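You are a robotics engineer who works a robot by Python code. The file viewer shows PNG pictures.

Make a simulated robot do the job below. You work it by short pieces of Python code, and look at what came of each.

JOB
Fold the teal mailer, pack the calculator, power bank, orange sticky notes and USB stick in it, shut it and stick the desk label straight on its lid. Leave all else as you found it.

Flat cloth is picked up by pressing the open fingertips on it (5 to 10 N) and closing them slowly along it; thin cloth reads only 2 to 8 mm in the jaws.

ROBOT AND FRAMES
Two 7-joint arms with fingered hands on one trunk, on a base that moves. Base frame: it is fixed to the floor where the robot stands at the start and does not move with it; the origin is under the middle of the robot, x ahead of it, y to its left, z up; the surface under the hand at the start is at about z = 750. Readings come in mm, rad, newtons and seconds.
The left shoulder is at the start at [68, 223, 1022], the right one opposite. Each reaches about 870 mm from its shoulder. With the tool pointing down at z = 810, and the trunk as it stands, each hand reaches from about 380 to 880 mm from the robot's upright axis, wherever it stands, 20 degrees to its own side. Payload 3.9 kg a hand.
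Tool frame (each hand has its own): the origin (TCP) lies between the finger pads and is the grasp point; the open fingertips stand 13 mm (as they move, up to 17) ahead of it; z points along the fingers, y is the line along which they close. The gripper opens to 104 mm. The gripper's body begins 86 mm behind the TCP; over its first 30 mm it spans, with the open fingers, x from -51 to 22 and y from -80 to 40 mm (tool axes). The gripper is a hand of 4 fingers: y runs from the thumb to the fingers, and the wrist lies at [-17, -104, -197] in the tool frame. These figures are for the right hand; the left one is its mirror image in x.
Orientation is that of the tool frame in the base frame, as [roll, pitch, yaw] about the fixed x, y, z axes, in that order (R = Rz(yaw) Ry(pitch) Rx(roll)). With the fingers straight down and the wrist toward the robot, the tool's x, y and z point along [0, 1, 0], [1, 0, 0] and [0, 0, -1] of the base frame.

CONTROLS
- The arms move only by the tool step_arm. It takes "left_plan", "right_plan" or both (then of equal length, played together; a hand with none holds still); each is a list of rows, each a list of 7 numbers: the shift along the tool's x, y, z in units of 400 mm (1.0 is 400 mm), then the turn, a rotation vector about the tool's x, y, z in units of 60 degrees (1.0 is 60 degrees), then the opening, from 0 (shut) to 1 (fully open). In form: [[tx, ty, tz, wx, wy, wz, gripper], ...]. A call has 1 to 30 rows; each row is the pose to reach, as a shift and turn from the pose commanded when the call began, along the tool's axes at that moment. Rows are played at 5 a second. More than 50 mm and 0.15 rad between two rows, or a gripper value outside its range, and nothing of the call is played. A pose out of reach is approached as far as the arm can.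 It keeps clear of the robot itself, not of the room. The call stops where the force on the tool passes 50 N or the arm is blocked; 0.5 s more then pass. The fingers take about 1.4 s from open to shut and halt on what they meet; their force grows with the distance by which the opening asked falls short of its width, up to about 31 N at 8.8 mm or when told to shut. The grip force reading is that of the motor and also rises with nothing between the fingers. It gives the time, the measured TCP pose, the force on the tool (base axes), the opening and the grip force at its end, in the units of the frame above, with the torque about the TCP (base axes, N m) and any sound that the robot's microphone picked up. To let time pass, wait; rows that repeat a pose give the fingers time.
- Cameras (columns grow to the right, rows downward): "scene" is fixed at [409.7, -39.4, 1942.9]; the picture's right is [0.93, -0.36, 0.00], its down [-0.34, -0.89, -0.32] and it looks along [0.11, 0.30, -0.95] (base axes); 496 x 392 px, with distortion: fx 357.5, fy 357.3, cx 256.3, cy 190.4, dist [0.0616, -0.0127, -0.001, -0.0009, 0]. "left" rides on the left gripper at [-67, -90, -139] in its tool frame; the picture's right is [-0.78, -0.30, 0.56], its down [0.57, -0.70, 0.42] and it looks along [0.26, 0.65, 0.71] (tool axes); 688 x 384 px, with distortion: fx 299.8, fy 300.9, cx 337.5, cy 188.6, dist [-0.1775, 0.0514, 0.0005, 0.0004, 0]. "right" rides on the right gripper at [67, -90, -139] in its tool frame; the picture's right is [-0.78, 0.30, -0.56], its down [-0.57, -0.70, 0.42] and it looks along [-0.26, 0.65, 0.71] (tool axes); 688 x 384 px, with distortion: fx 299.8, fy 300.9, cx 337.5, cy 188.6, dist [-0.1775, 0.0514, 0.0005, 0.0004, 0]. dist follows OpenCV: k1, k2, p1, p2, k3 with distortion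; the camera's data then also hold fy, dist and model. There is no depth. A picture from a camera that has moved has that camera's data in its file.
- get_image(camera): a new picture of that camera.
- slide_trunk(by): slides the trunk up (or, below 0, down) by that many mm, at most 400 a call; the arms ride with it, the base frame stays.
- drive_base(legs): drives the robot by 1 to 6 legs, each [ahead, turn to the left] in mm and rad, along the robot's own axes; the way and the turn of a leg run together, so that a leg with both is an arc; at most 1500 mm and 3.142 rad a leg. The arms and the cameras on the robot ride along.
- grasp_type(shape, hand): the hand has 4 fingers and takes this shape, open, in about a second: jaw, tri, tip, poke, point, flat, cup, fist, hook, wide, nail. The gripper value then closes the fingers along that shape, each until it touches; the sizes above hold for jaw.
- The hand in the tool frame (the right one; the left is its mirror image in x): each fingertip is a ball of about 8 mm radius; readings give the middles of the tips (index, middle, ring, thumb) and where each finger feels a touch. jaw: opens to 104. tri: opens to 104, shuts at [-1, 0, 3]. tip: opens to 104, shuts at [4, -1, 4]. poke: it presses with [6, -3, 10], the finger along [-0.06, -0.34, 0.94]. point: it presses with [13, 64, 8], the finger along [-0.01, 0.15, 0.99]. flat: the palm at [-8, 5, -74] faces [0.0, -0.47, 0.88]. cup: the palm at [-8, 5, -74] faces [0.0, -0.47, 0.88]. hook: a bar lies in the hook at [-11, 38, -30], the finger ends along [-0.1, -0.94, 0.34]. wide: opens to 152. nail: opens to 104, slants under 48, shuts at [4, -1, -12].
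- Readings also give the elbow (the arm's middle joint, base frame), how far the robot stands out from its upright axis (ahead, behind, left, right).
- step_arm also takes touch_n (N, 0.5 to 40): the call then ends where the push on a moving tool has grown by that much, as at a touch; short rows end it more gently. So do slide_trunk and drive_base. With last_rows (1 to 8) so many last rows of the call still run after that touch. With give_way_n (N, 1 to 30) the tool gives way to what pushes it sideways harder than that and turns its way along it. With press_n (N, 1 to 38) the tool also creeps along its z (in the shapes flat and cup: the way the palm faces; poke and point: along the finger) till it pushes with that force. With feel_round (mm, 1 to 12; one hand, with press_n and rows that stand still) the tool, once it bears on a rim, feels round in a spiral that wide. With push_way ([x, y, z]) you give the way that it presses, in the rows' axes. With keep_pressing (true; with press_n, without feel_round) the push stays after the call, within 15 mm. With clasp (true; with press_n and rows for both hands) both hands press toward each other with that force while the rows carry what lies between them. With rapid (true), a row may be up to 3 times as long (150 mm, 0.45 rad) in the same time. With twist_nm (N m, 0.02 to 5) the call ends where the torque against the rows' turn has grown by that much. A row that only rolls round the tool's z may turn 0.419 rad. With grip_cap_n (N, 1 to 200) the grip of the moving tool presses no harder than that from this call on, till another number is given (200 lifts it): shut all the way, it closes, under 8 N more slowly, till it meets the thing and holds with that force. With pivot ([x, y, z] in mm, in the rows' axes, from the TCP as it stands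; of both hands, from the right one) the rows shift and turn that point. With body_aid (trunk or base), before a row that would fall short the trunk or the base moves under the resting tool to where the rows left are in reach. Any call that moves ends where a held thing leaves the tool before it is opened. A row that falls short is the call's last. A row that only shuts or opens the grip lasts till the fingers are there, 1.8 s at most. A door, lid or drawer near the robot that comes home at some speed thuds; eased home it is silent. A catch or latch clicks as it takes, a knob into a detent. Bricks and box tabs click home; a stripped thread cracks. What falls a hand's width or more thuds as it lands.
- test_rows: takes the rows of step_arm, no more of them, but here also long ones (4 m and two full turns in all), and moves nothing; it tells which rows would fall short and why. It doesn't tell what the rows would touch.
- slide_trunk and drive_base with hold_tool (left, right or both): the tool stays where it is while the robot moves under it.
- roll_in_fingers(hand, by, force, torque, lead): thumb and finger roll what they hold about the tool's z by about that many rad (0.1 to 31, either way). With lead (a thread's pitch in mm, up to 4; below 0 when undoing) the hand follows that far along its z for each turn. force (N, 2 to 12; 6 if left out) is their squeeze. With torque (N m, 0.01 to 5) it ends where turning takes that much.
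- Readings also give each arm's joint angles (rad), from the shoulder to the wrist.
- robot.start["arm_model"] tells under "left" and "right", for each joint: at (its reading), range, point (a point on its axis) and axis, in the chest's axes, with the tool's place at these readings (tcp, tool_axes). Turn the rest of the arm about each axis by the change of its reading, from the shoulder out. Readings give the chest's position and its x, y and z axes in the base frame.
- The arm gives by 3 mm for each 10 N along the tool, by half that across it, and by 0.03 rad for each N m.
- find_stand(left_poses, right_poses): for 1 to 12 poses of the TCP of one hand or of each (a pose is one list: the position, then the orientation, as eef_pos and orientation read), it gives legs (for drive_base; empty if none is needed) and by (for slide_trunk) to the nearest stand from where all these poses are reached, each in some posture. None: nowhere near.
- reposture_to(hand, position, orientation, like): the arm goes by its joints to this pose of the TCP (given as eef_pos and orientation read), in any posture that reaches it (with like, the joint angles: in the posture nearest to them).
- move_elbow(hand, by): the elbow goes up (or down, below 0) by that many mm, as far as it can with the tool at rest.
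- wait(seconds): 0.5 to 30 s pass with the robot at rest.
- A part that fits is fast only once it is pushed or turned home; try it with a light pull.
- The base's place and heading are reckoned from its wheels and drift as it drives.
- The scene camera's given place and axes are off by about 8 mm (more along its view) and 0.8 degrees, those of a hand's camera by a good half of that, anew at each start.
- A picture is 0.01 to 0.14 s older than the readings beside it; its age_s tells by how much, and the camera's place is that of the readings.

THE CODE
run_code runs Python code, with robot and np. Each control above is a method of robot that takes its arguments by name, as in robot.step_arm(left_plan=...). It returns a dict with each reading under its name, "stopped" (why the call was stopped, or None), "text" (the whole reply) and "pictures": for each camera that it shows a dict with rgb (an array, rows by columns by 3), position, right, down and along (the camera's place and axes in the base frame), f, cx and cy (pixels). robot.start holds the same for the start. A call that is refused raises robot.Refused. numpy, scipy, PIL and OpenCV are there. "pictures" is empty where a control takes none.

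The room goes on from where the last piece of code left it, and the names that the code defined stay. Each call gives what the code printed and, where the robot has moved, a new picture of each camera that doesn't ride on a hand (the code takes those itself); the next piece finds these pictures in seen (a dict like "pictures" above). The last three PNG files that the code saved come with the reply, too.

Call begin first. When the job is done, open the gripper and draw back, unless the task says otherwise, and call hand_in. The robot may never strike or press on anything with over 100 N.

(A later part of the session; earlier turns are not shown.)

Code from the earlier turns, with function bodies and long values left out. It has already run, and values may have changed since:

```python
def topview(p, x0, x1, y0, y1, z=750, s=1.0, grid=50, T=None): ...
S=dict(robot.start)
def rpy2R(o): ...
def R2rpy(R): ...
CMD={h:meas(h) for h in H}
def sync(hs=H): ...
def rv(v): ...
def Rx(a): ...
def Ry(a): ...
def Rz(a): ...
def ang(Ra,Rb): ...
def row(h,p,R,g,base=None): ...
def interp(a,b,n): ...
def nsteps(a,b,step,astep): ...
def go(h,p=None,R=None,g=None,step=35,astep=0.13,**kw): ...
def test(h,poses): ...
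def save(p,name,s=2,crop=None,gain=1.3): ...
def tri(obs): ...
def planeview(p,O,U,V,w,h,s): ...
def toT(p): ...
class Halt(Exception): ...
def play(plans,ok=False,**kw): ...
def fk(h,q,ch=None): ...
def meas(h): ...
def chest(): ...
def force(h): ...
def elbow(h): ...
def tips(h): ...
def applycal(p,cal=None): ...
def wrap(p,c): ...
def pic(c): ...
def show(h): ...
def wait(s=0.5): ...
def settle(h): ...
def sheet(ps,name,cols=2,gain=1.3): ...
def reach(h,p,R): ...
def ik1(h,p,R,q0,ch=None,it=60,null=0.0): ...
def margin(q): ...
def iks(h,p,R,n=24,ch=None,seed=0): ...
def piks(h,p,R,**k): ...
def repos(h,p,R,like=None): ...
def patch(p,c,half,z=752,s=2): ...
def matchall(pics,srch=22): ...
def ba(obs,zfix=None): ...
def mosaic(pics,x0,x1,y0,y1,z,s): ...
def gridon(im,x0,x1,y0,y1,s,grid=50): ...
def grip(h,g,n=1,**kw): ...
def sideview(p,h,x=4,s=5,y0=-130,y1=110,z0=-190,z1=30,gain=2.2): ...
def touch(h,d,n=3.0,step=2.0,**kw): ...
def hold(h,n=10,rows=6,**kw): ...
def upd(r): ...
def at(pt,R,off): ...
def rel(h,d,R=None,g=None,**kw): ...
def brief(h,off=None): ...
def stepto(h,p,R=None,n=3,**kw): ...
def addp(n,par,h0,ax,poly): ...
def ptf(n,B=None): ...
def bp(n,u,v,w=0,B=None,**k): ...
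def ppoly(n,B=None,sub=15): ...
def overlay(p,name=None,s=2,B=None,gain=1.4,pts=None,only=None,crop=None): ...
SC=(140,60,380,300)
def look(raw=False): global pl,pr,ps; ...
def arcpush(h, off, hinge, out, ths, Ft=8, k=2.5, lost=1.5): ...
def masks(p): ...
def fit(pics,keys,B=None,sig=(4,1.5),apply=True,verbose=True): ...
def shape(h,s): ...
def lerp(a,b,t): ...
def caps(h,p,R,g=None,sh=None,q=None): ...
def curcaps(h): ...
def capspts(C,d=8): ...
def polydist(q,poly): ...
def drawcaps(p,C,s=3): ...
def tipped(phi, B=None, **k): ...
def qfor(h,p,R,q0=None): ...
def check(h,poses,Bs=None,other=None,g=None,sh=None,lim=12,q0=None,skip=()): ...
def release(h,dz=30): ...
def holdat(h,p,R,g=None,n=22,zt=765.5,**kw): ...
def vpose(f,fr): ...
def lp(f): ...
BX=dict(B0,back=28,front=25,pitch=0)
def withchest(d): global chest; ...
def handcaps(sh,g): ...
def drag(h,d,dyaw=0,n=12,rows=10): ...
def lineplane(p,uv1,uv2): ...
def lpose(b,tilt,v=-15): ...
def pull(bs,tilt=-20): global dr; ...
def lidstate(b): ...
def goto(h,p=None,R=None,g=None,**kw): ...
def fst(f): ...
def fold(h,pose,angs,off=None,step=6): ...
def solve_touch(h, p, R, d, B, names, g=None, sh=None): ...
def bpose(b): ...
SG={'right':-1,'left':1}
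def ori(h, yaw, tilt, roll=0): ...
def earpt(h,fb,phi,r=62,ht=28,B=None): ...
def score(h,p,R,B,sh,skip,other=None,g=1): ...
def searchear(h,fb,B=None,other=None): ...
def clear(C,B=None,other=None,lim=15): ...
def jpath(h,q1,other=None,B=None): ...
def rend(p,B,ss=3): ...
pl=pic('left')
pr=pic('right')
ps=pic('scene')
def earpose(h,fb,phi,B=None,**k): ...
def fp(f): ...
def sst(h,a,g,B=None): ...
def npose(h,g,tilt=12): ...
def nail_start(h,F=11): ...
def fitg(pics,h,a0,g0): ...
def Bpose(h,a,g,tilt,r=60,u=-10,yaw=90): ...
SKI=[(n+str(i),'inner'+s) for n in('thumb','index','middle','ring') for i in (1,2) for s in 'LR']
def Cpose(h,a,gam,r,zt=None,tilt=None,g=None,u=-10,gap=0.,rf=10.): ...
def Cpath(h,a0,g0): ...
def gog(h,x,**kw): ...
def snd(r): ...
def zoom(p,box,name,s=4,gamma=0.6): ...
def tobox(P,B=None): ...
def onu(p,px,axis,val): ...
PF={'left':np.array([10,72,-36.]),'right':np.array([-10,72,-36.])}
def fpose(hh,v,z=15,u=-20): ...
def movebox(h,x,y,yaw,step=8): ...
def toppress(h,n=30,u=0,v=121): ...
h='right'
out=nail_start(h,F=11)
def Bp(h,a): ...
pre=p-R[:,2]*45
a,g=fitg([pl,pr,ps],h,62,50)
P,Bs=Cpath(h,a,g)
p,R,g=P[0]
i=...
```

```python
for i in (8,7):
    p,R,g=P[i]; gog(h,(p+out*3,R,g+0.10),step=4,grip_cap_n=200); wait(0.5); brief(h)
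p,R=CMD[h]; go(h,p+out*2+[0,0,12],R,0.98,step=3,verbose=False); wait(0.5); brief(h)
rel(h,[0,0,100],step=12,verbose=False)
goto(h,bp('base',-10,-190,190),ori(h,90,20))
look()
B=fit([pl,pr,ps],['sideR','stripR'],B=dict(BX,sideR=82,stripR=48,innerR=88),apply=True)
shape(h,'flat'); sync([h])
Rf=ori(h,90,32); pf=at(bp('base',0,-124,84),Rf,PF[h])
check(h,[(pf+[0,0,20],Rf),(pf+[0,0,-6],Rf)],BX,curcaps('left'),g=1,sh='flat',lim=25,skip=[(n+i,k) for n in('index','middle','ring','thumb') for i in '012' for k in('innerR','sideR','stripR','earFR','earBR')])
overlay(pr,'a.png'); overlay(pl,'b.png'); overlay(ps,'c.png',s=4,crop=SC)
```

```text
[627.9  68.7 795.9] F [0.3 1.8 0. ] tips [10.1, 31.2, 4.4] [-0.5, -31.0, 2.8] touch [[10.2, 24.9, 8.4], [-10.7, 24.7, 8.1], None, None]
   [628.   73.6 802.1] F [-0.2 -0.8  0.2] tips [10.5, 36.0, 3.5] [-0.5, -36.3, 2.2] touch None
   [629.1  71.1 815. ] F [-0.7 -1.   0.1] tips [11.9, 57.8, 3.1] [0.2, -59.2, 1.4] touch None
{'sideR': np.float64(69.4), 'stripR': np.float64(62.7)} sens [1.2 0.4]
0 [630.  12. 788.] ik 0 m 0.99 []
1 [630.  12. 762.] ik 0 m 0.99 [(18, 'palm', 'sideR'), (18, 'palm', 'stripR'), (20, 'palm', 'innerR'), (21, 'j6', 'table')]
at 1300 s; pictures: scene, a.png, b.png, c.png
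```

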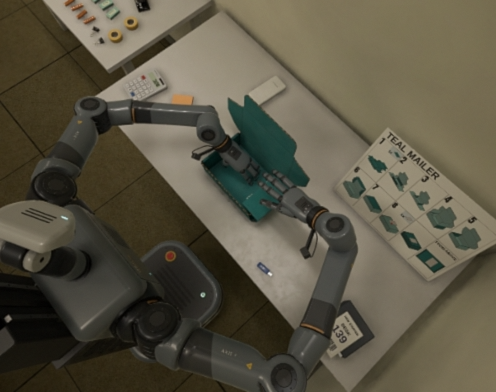

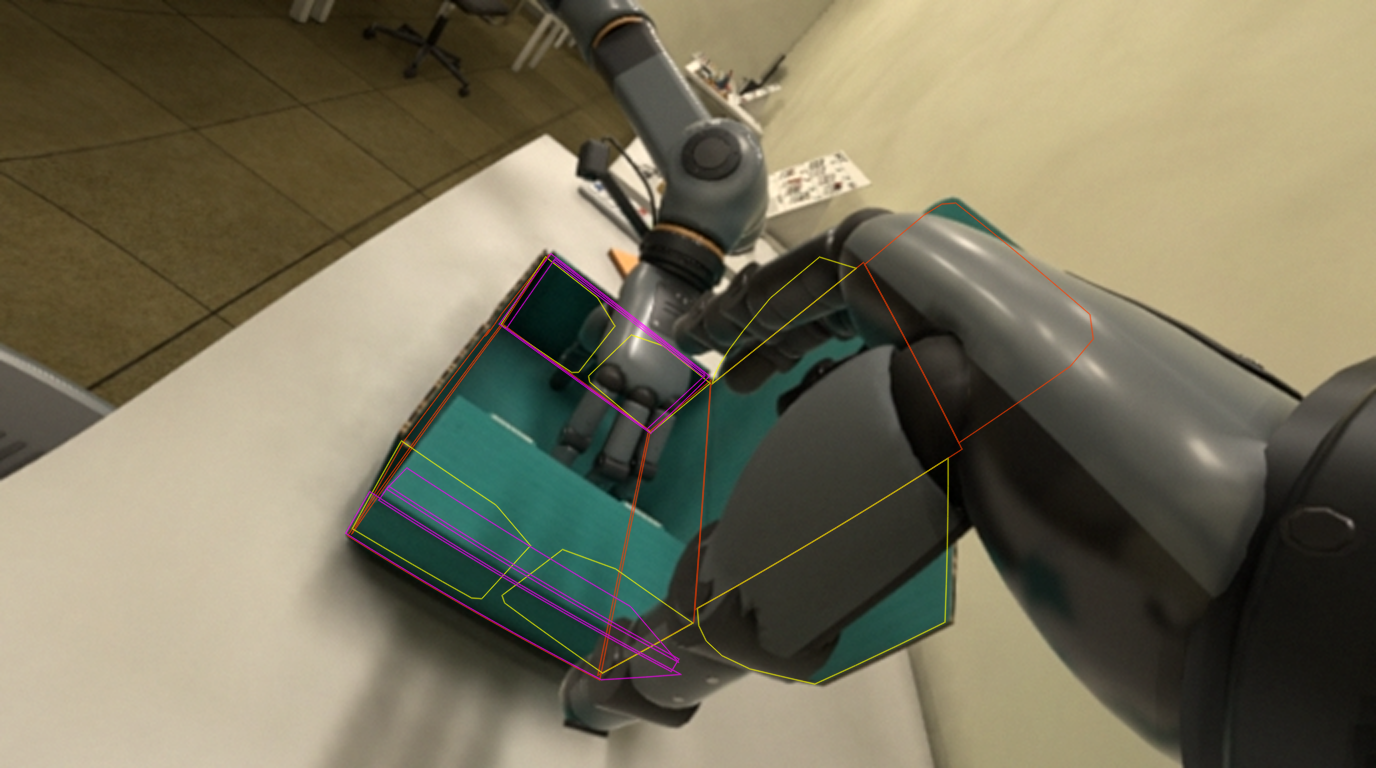

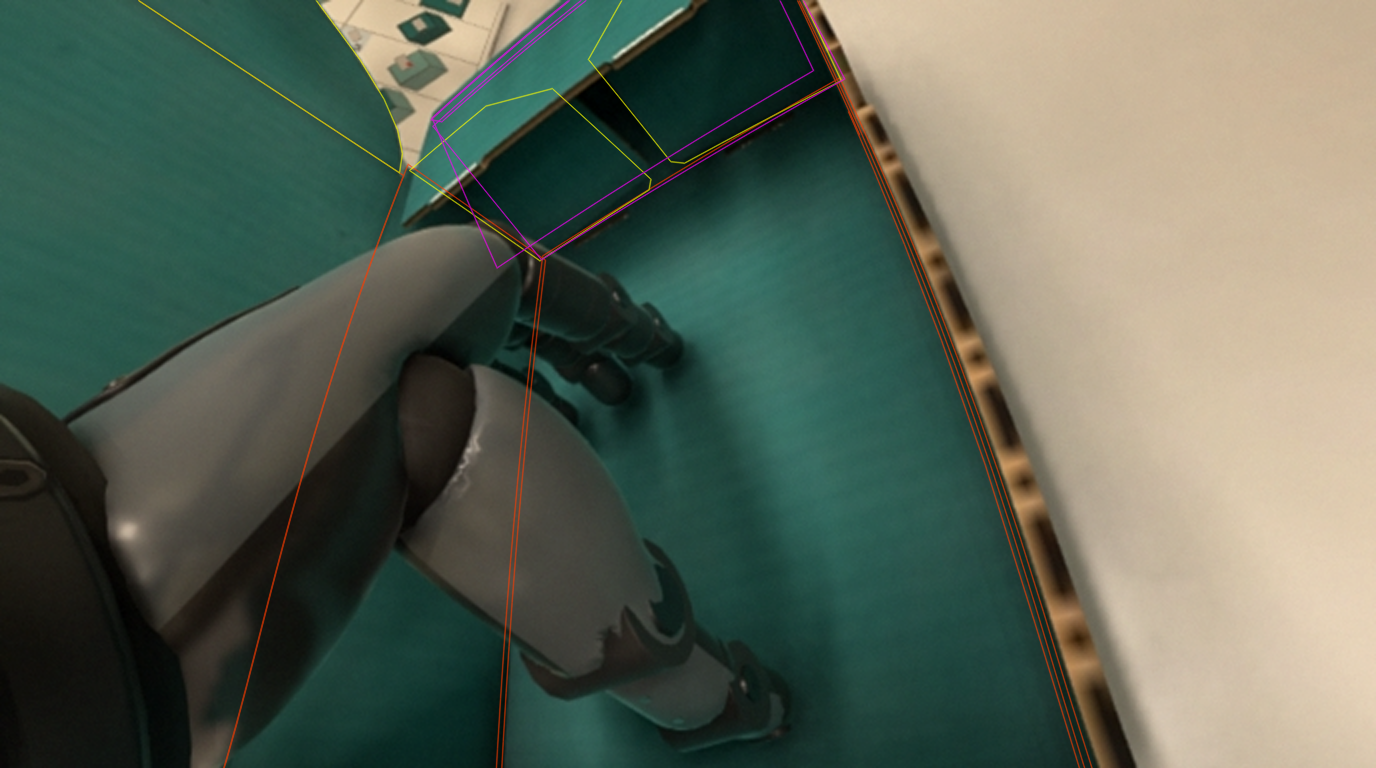

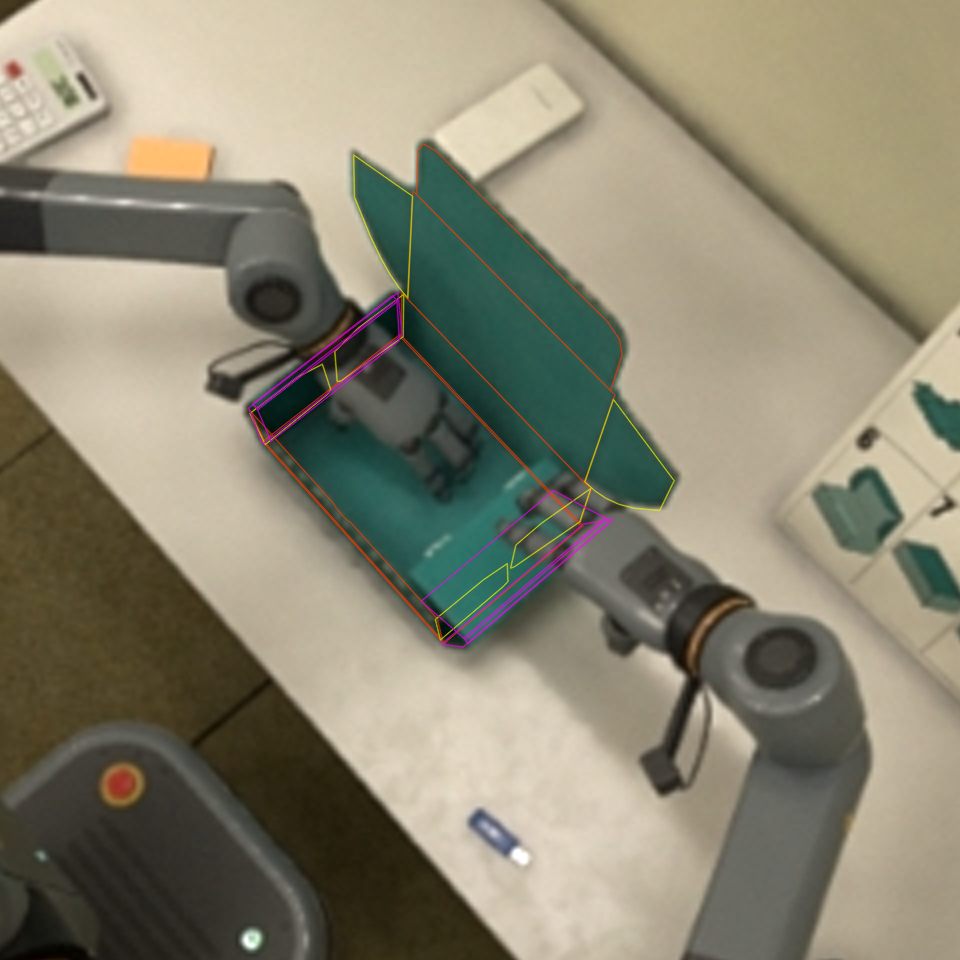

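```python
BX.update(sideR=70,stripR=40,innerR=78)
def fp(v,z): return at(bp('base',0,SG[h]*v,z),Rf,PF[h])
goto(h,fp(152,140),Rf); goto(h,fp(152,98),Rf,step=15)
touch(h,[0,0,-24],n=2,step=1.0,verbose=False); print(tobox(meas(h)[0]+meas(h)[1]@PF[h]).round(1),force(h).round(1),S.get(h+'_touch'))
for i in range(14):
    F=force(h); dz=np.clip((F[2]-6)/2.0,-1.5,1.5)
    stepto(h,CMD[h][0]-out*2.5+[0,0,dz],n=2); x=tobox(meas(h)[0]+meas(h)[1]@PF[h]); print(i,x.round(1),force(h).round(1),S.get(h+'_touch'))
    if force(h)@out>7 or abs(x[1])<119: break
look(); zoom(pl,(190,0,460,150),'a.png',s=5); overlay(pr,'b.png')
```

```text
STOPPED: stopped in row 11 (right hand): the force on the tool changed by as much as was asked; the commanded pose now lies on the row's line, as far along as the tool got
[   0.1 -150.2   89.4] [-1.5  0.3 -0.6] None
0 [   2.  -148.9   87.9] [0.4 0.5 0.8] [[15.0, 76.9, -25.2], None, None, None]
1 [  -0.  -146.3   85.3] [ 0.4  0.3 -0.1] None
2 [  -0.2 -143.8   84.7] [ 0.2 -0.5  1.1] [[17.1, 91.0, -19.0], None, None, [41.9, 59.5, -39.8]]
3 [   0.  -142.4   83.9] [0.3 0.1 1.9] [[17.3, 91.5, -20.6], None, [-39.5, 93.3, -19.5], [43.1, 61.3, -42.2]]
4 [  -0.5 -139.7   83.1] [-0.9 -0.9  3.7] [[17.2, 91.5, -19.9], None, [-36.1, 73.4, -35.5], [40.8, 62.2, -43.9]]
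5 [   0.1 -137.5   83.9] [-0.6 -0.5  5.2] [[15.2, 71.6, -37.8], None, [-39.2, 91.6, -18.3], [41.2, 61.9, -42.2]]
6 [  -0.7 -136.4   85.2] [ 0.3 -2.4  9. ] [[16.3, 89.4, -18.5], None, [-37.6, 65.9, -41.1], [40.9, 61.4, -42.5]]
7 [  -1.2 -133.1   84.6] [-1.1 -1.2  5.3] [[15.1, 67.6, -40.9], None, None, [41.7, 61.7, -43.1]]
8 [  -0.6 -130.9   85.1] [-0.6 -1.7  4.8] [[14.7, 66.8, -42.5], None, [-36.9, 65.3, -43.1], [41.6, 62.5, -41.8]]
9 [  -1.4 -126.9   83.4] [-0.7 -1.2  6.3] [[15.1, 66.9, -43.4], [-11.1, 67.0, -43.4], [-37.4, 65.8, -43.0], [40.9, 62.1, -42.1]]
10 [   0.6 -124.9   84.1] [-1.  -0.5  5. ] [[15.3, 67.0, -42.4], [-11.0, 67.0, -43.3], [-37.5, 66.3, -42.6], [40.0, 61.7, -41.1]]
11 [  -0.3 -122.2   84. ] [ 0.4 -0.3  6.7] [[14.7, 66.4, -42.4], [-11.1, 66.9, -43.9], [-37.2, 66.9, -43.1], [42.6, 59.8, -41.0]]
12 [  -0.3 -120.1   83.4] [ 0.1 -1.3  8.2] [[14.1, 67.0, -42.5], None, [-37.4, 67.1, -42.9], [40.5, 62.0, -41.2]]
13 [  -0.6 -116.4   85.8] [ 0.  -1.4  6.4] [[15.1, 66.1, -41.3], None, None, [42.0, 61.1, -42.0]]
at 1323 s; pictures: scene, c.png, a.png, b.png
```

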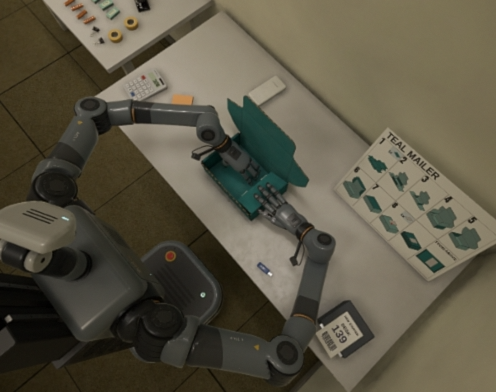

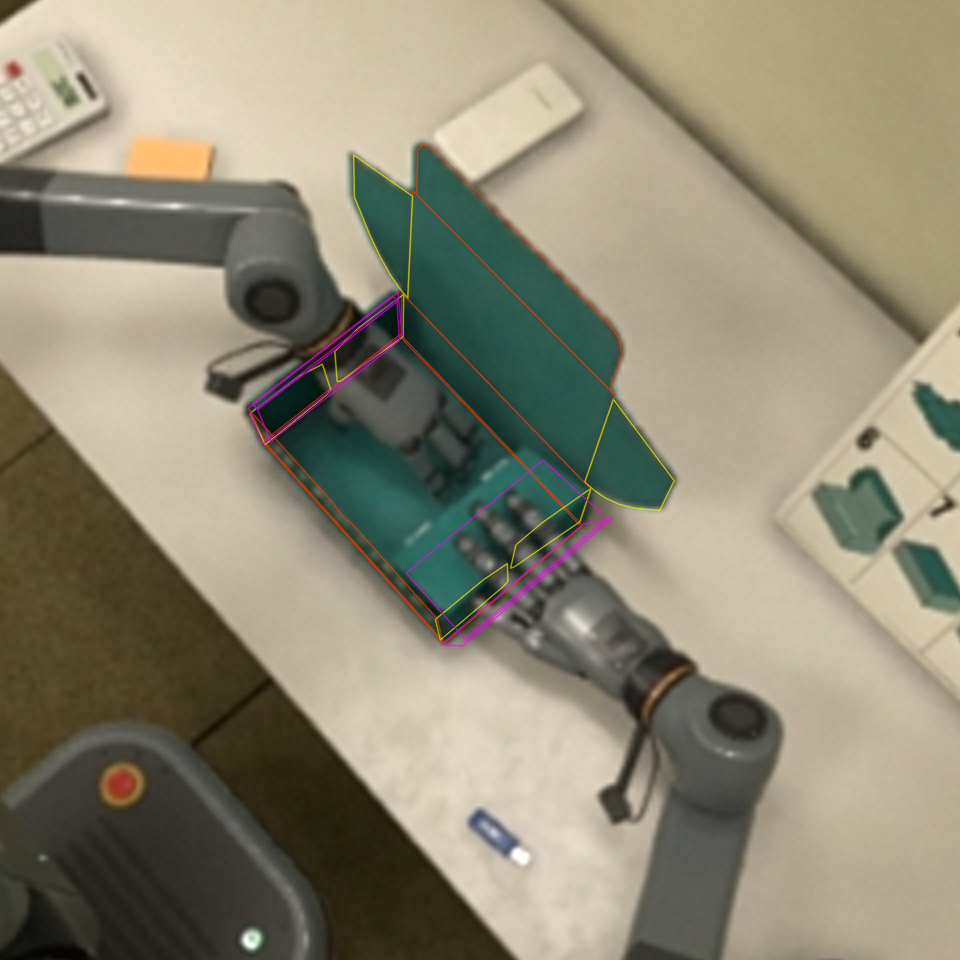

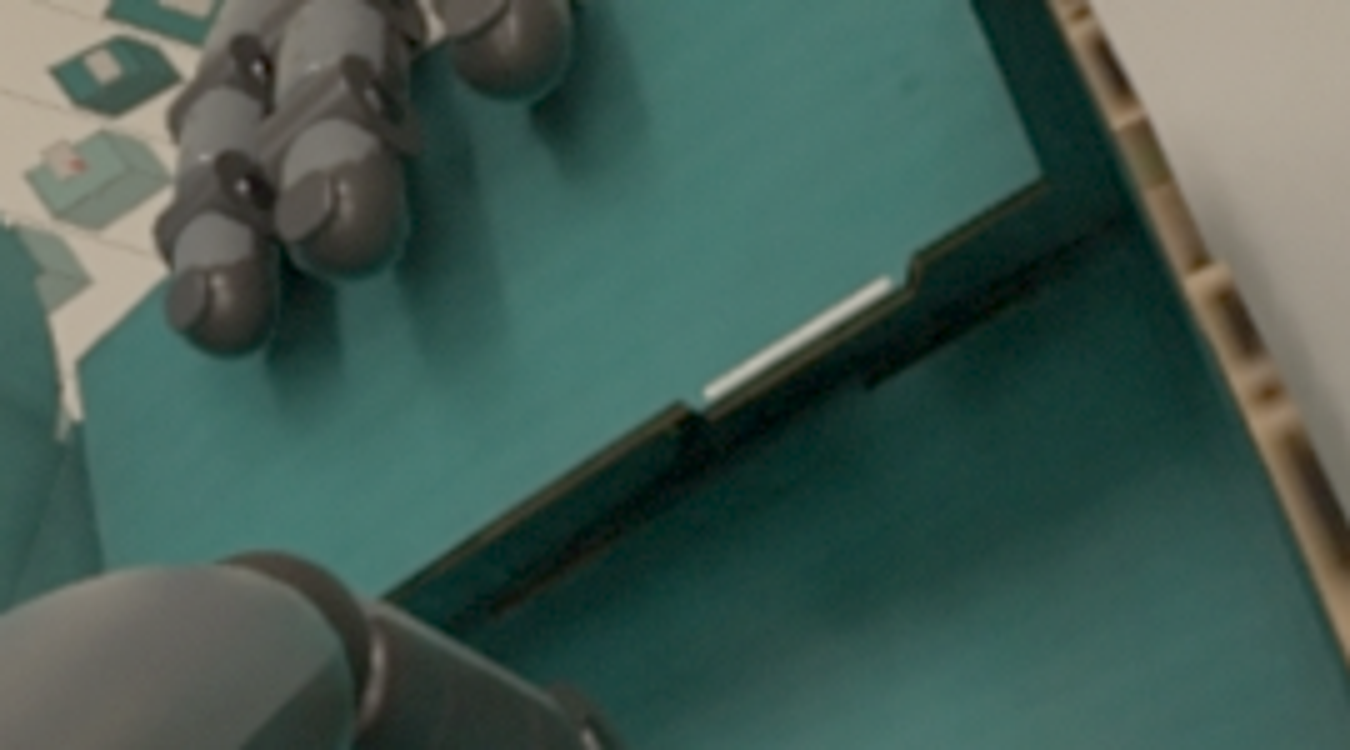

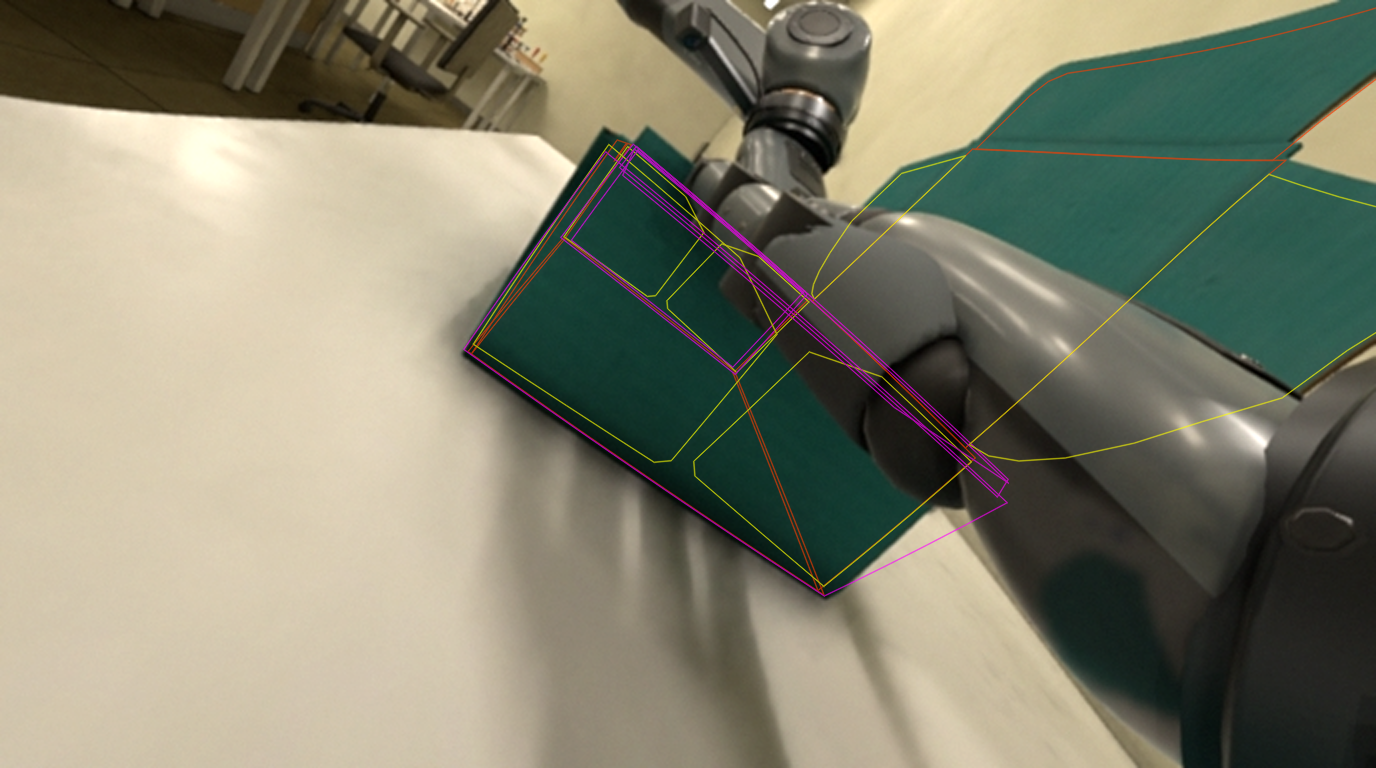

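```python
p0=CMD[h][0].copy()
for i in range(16):
    F=force(h); d=np.array([0,0,-1.8])-out*(0.7 if F@out<2.5 and i<5 else 0)
    stepto(h,CMD[h][0]+d,n=2); x=tobox(meas(h)[0]+meas(h)[1]@PF[h]); print(i,x.round(1),force(h).round(1))
    if force(h)[2]>30: break
look(); zoom(pl,(190,0,460,150),'a.png',s=5); overlay(pr,'b.png')
```

```text
0 [  -0.8 -116.8   86. ] [-0.8 -1.4 11. ]
1 [  -1.1 -116.5   83.1] [-0.1 -3.3  9.1]
2 [  -1.1 -117.    84.7] [-2.  -3.5 10.4]
3 [  -1.2 -117.1   84.7] [-0.7 -4.4 15.1]
4 [  -1.7 -116.4   84.3] [-2.2 -2.1 18. ]
5 [  -2.  -116.7   84.7] [-1.6 -2.  20.4]
6 [  -1.3 -116.5   85.7] [-2.1 -2.  24.8]
7 [  -1.6 -117.    83.3] [-2.1 -0.7 23.7]
8 [  -1.3 -117.4   83.6] [-2.8 -0.9 27.9]
9 [  -1.1 -117.5   83.8] [-4.3 -1.2 30.6]
at 1335 s; pictures: scene, c.png, a.png, b.png
```

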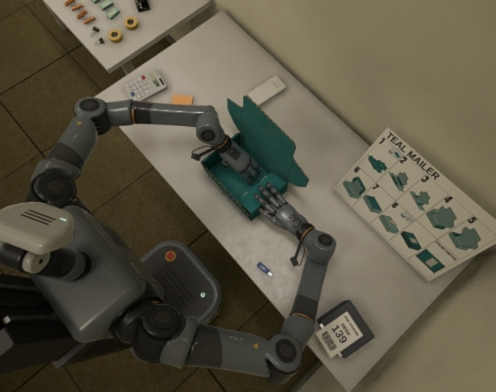

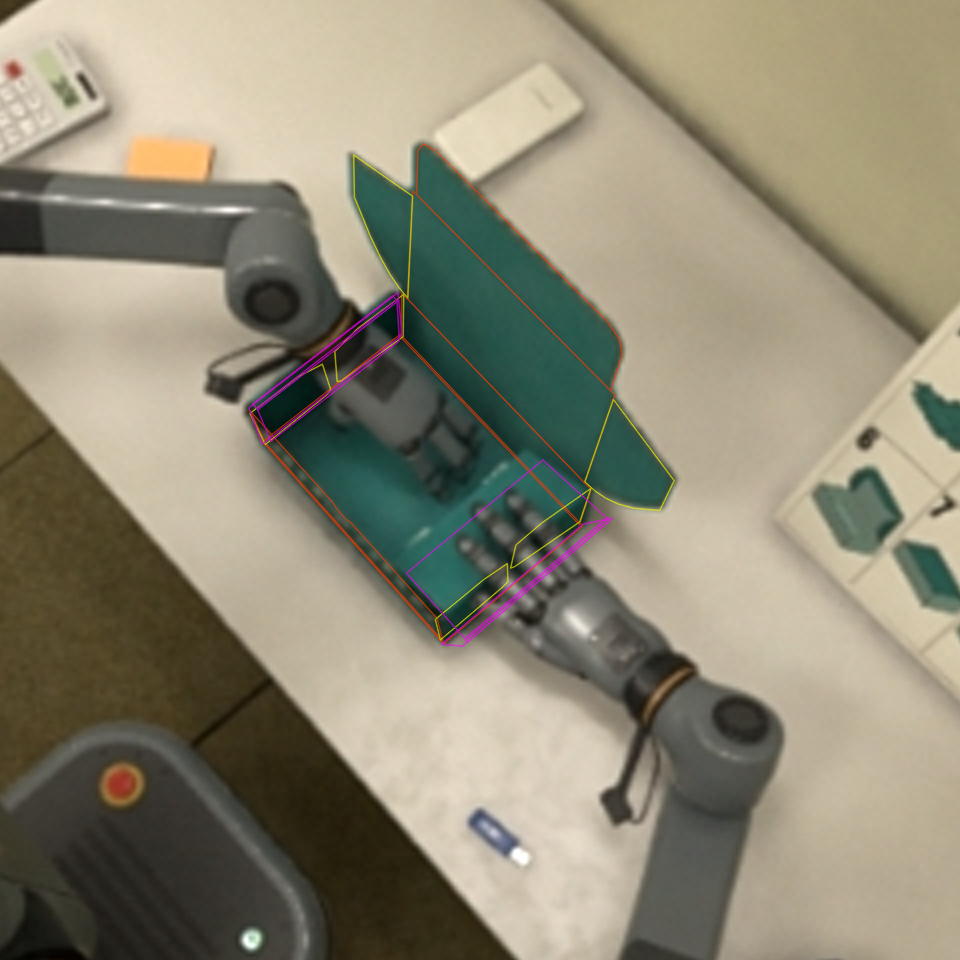

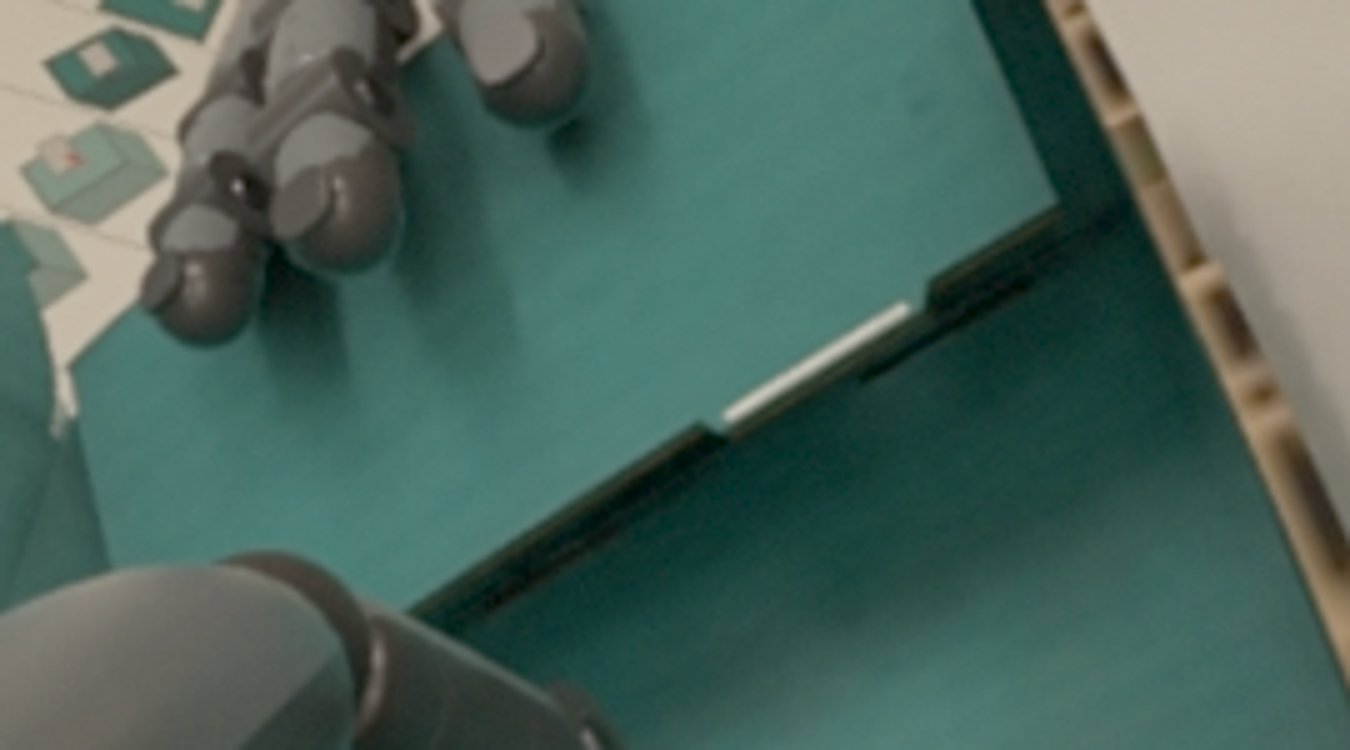

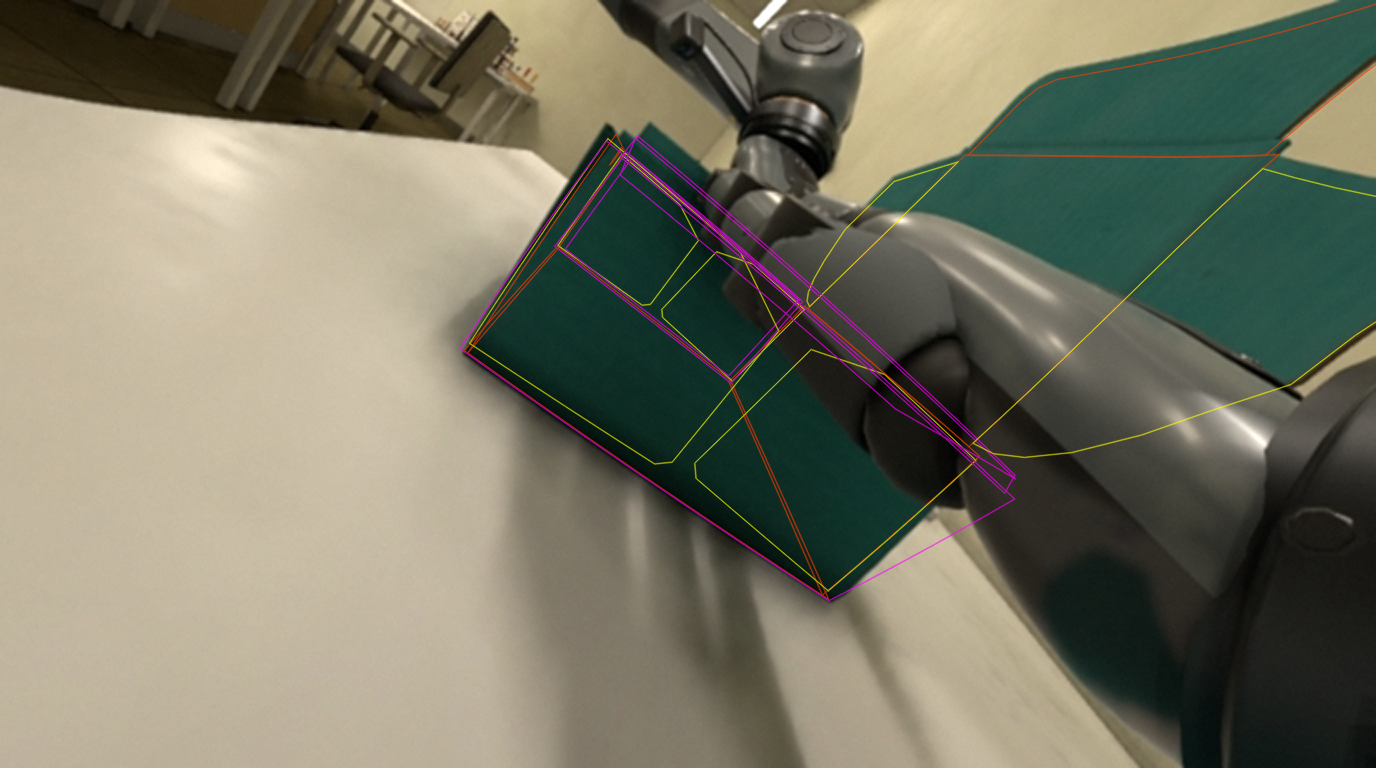

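```python
for i in range(9):
    stepto(h,CMD[h][0]-out*1.3,n=2); x=tobox(meas(h)[0]+meas(h)[1]@PF[h]); print(i,x.round(1),force(h).round(1),force('left').round(1),S.get(h+'_touch'))
    if force(h)@out>11: break
look(); zoom(pl,(190,0,460,150),'a.png',s=5); overlay(pr,'b.png')
```

```text
0 [  -1.  -117.5   83.2] [-3.8 -3.1 28.1] [ 2.7  2.4 27.3] [[15.7, 67.7, -42.7], None, [-36.7, 69.5, -43.2], [42.4, 60.3, -39.3]]
1 [  -0.7 -116.5   84.5] [-2.4 -3.6 29.8] [ 3.6  1.2 27.2] [[15.8, 68.3, -42.7], None, [-37.1, 68.0, -43.1], [43.0, 60.1, -39.2]]
2 [  -0.1 -117.1   85.5] [-0.4 -6.3 30.8] [ 2.9  2.1 27. ] [[15.3, 68.6, -40.6], None, [-37.3, 66.8, -41.9], [42.7, 60.3, -39.2]]
3 [   0.3 -116.2   84.5] [-2.3 -7.3 28.7] [ 4.2  1.1 26.1] [[15.3, 67.8, -42.8], None, [-37.5, 68.3, -43.6], [42.7, 60.2, -39.2]]
4 [  -0.4 -117.2   84.9] [-2.3 -9.6 30.6] [ 2.9  2.7 27.5] [[16.2, 68.4, -41.9], None, [-37.0, 67.0, -43.0], [43.0, 59.3, -39.0]]
5 [   0.4 -116.    83.7] [ -1.8 -10.6  27.4] [ 2.9  3.2 27.3] [[14.9, 67.8, -43.0], None, [-36.6, 68.2, -43.7], [44.4, 60.5, -38.8]]
6 [   1.4 -116.8   84.4] [ -1.  -13.7  29.7] [ 2.   3.9 26.6] [[14.7, 67.5, -42.3], None, [-37.4, 67.0, -43.7], [42.9, 59.9, -39.0]]
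at 1344 s; pictures: scene, c.png, a.png, b.png
```

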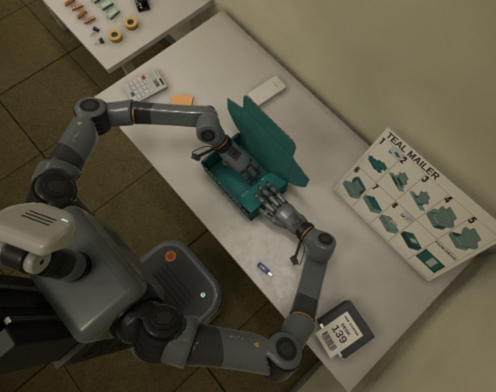

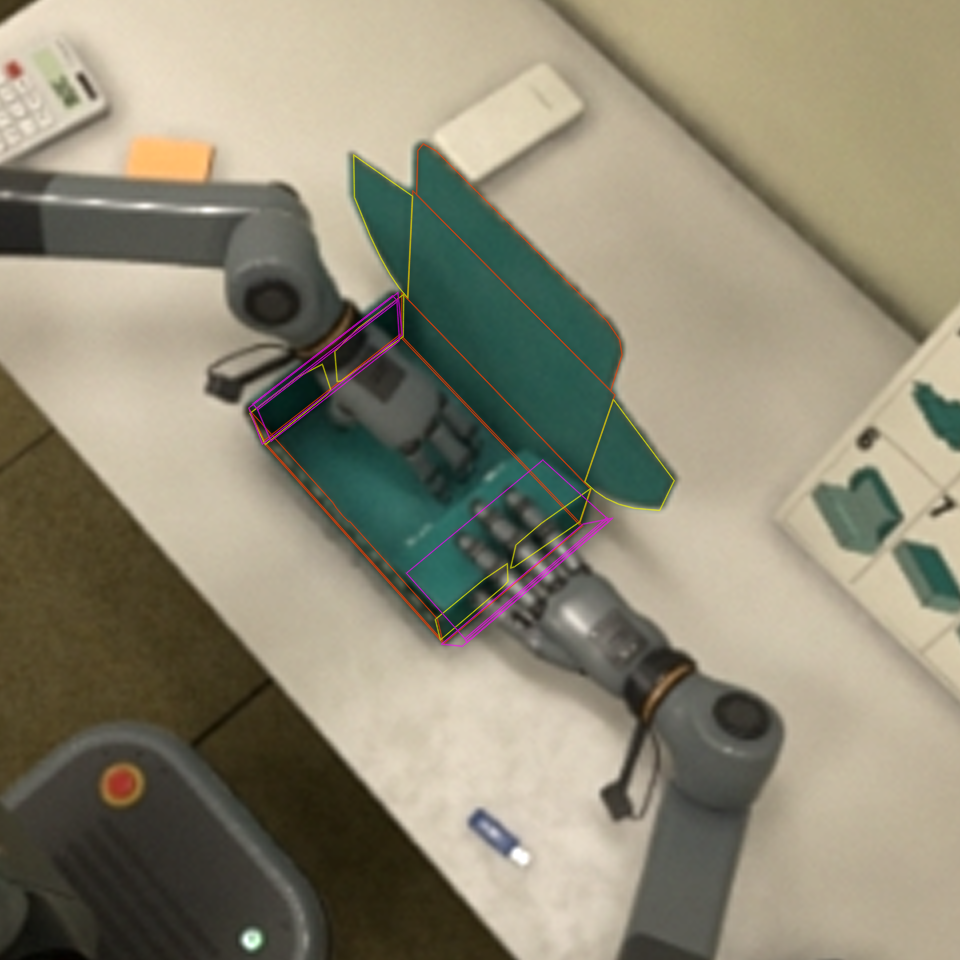

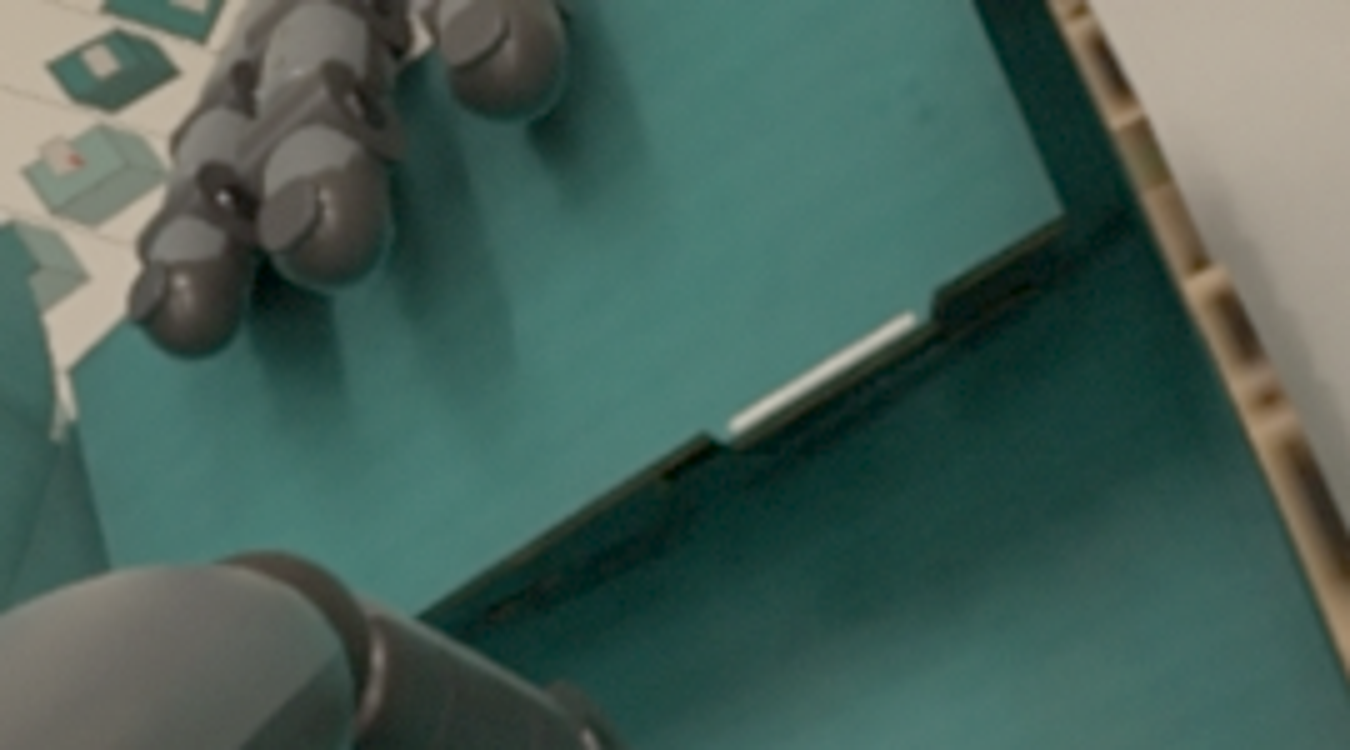

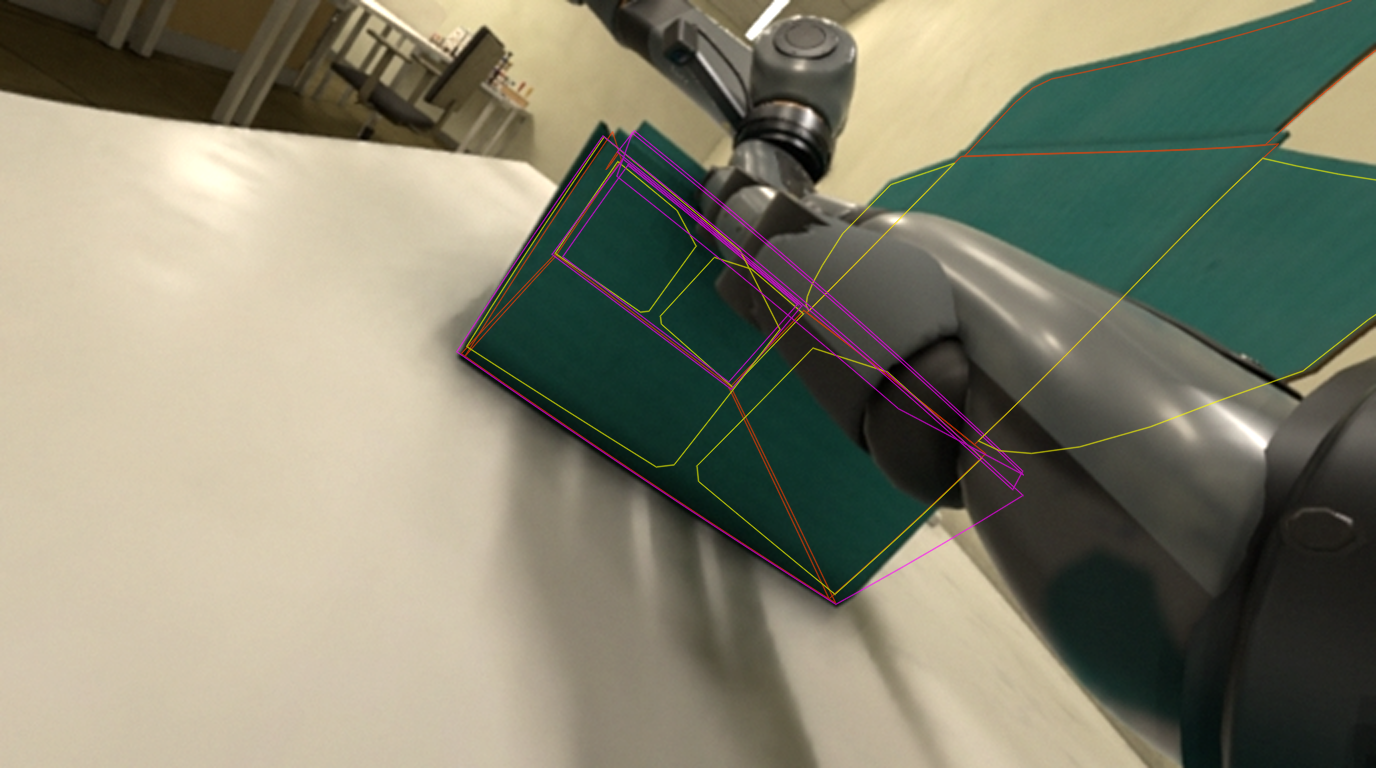

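```python
go(h,CMD[h][0]+out*9+[0,0,6],step=3,verbose=False)
go(h,p0+out*2+[0,0,3],step=4,verbose=False); print(force(h))
go(h,p0+out*30+[0,0,8],step=5,verbose=False); print(force(h))
rel(h,[0,0,70],step=15,verbose=False)
goto(h,bp('base',-10,-190,190),ori(h,90,20)); shape(h,'jaw'); sync([h])
look()
a,g=fitg([pl,pr,ps],h,72,118); print(a,g); BX.update(sst(h,a,g,BX))
overlay(pr,'a.png'); overlay(pl,'b.png'); overlay(ps,'c.png',s=4,crop=SC)
```

```text
[-0.152  0.164  2.4  ]
[0.023 0.632 0.3  ]
67.11749267578125 115.93109130859375
at 1356 s; pictures: scene, a.png, b.png, c.png
```

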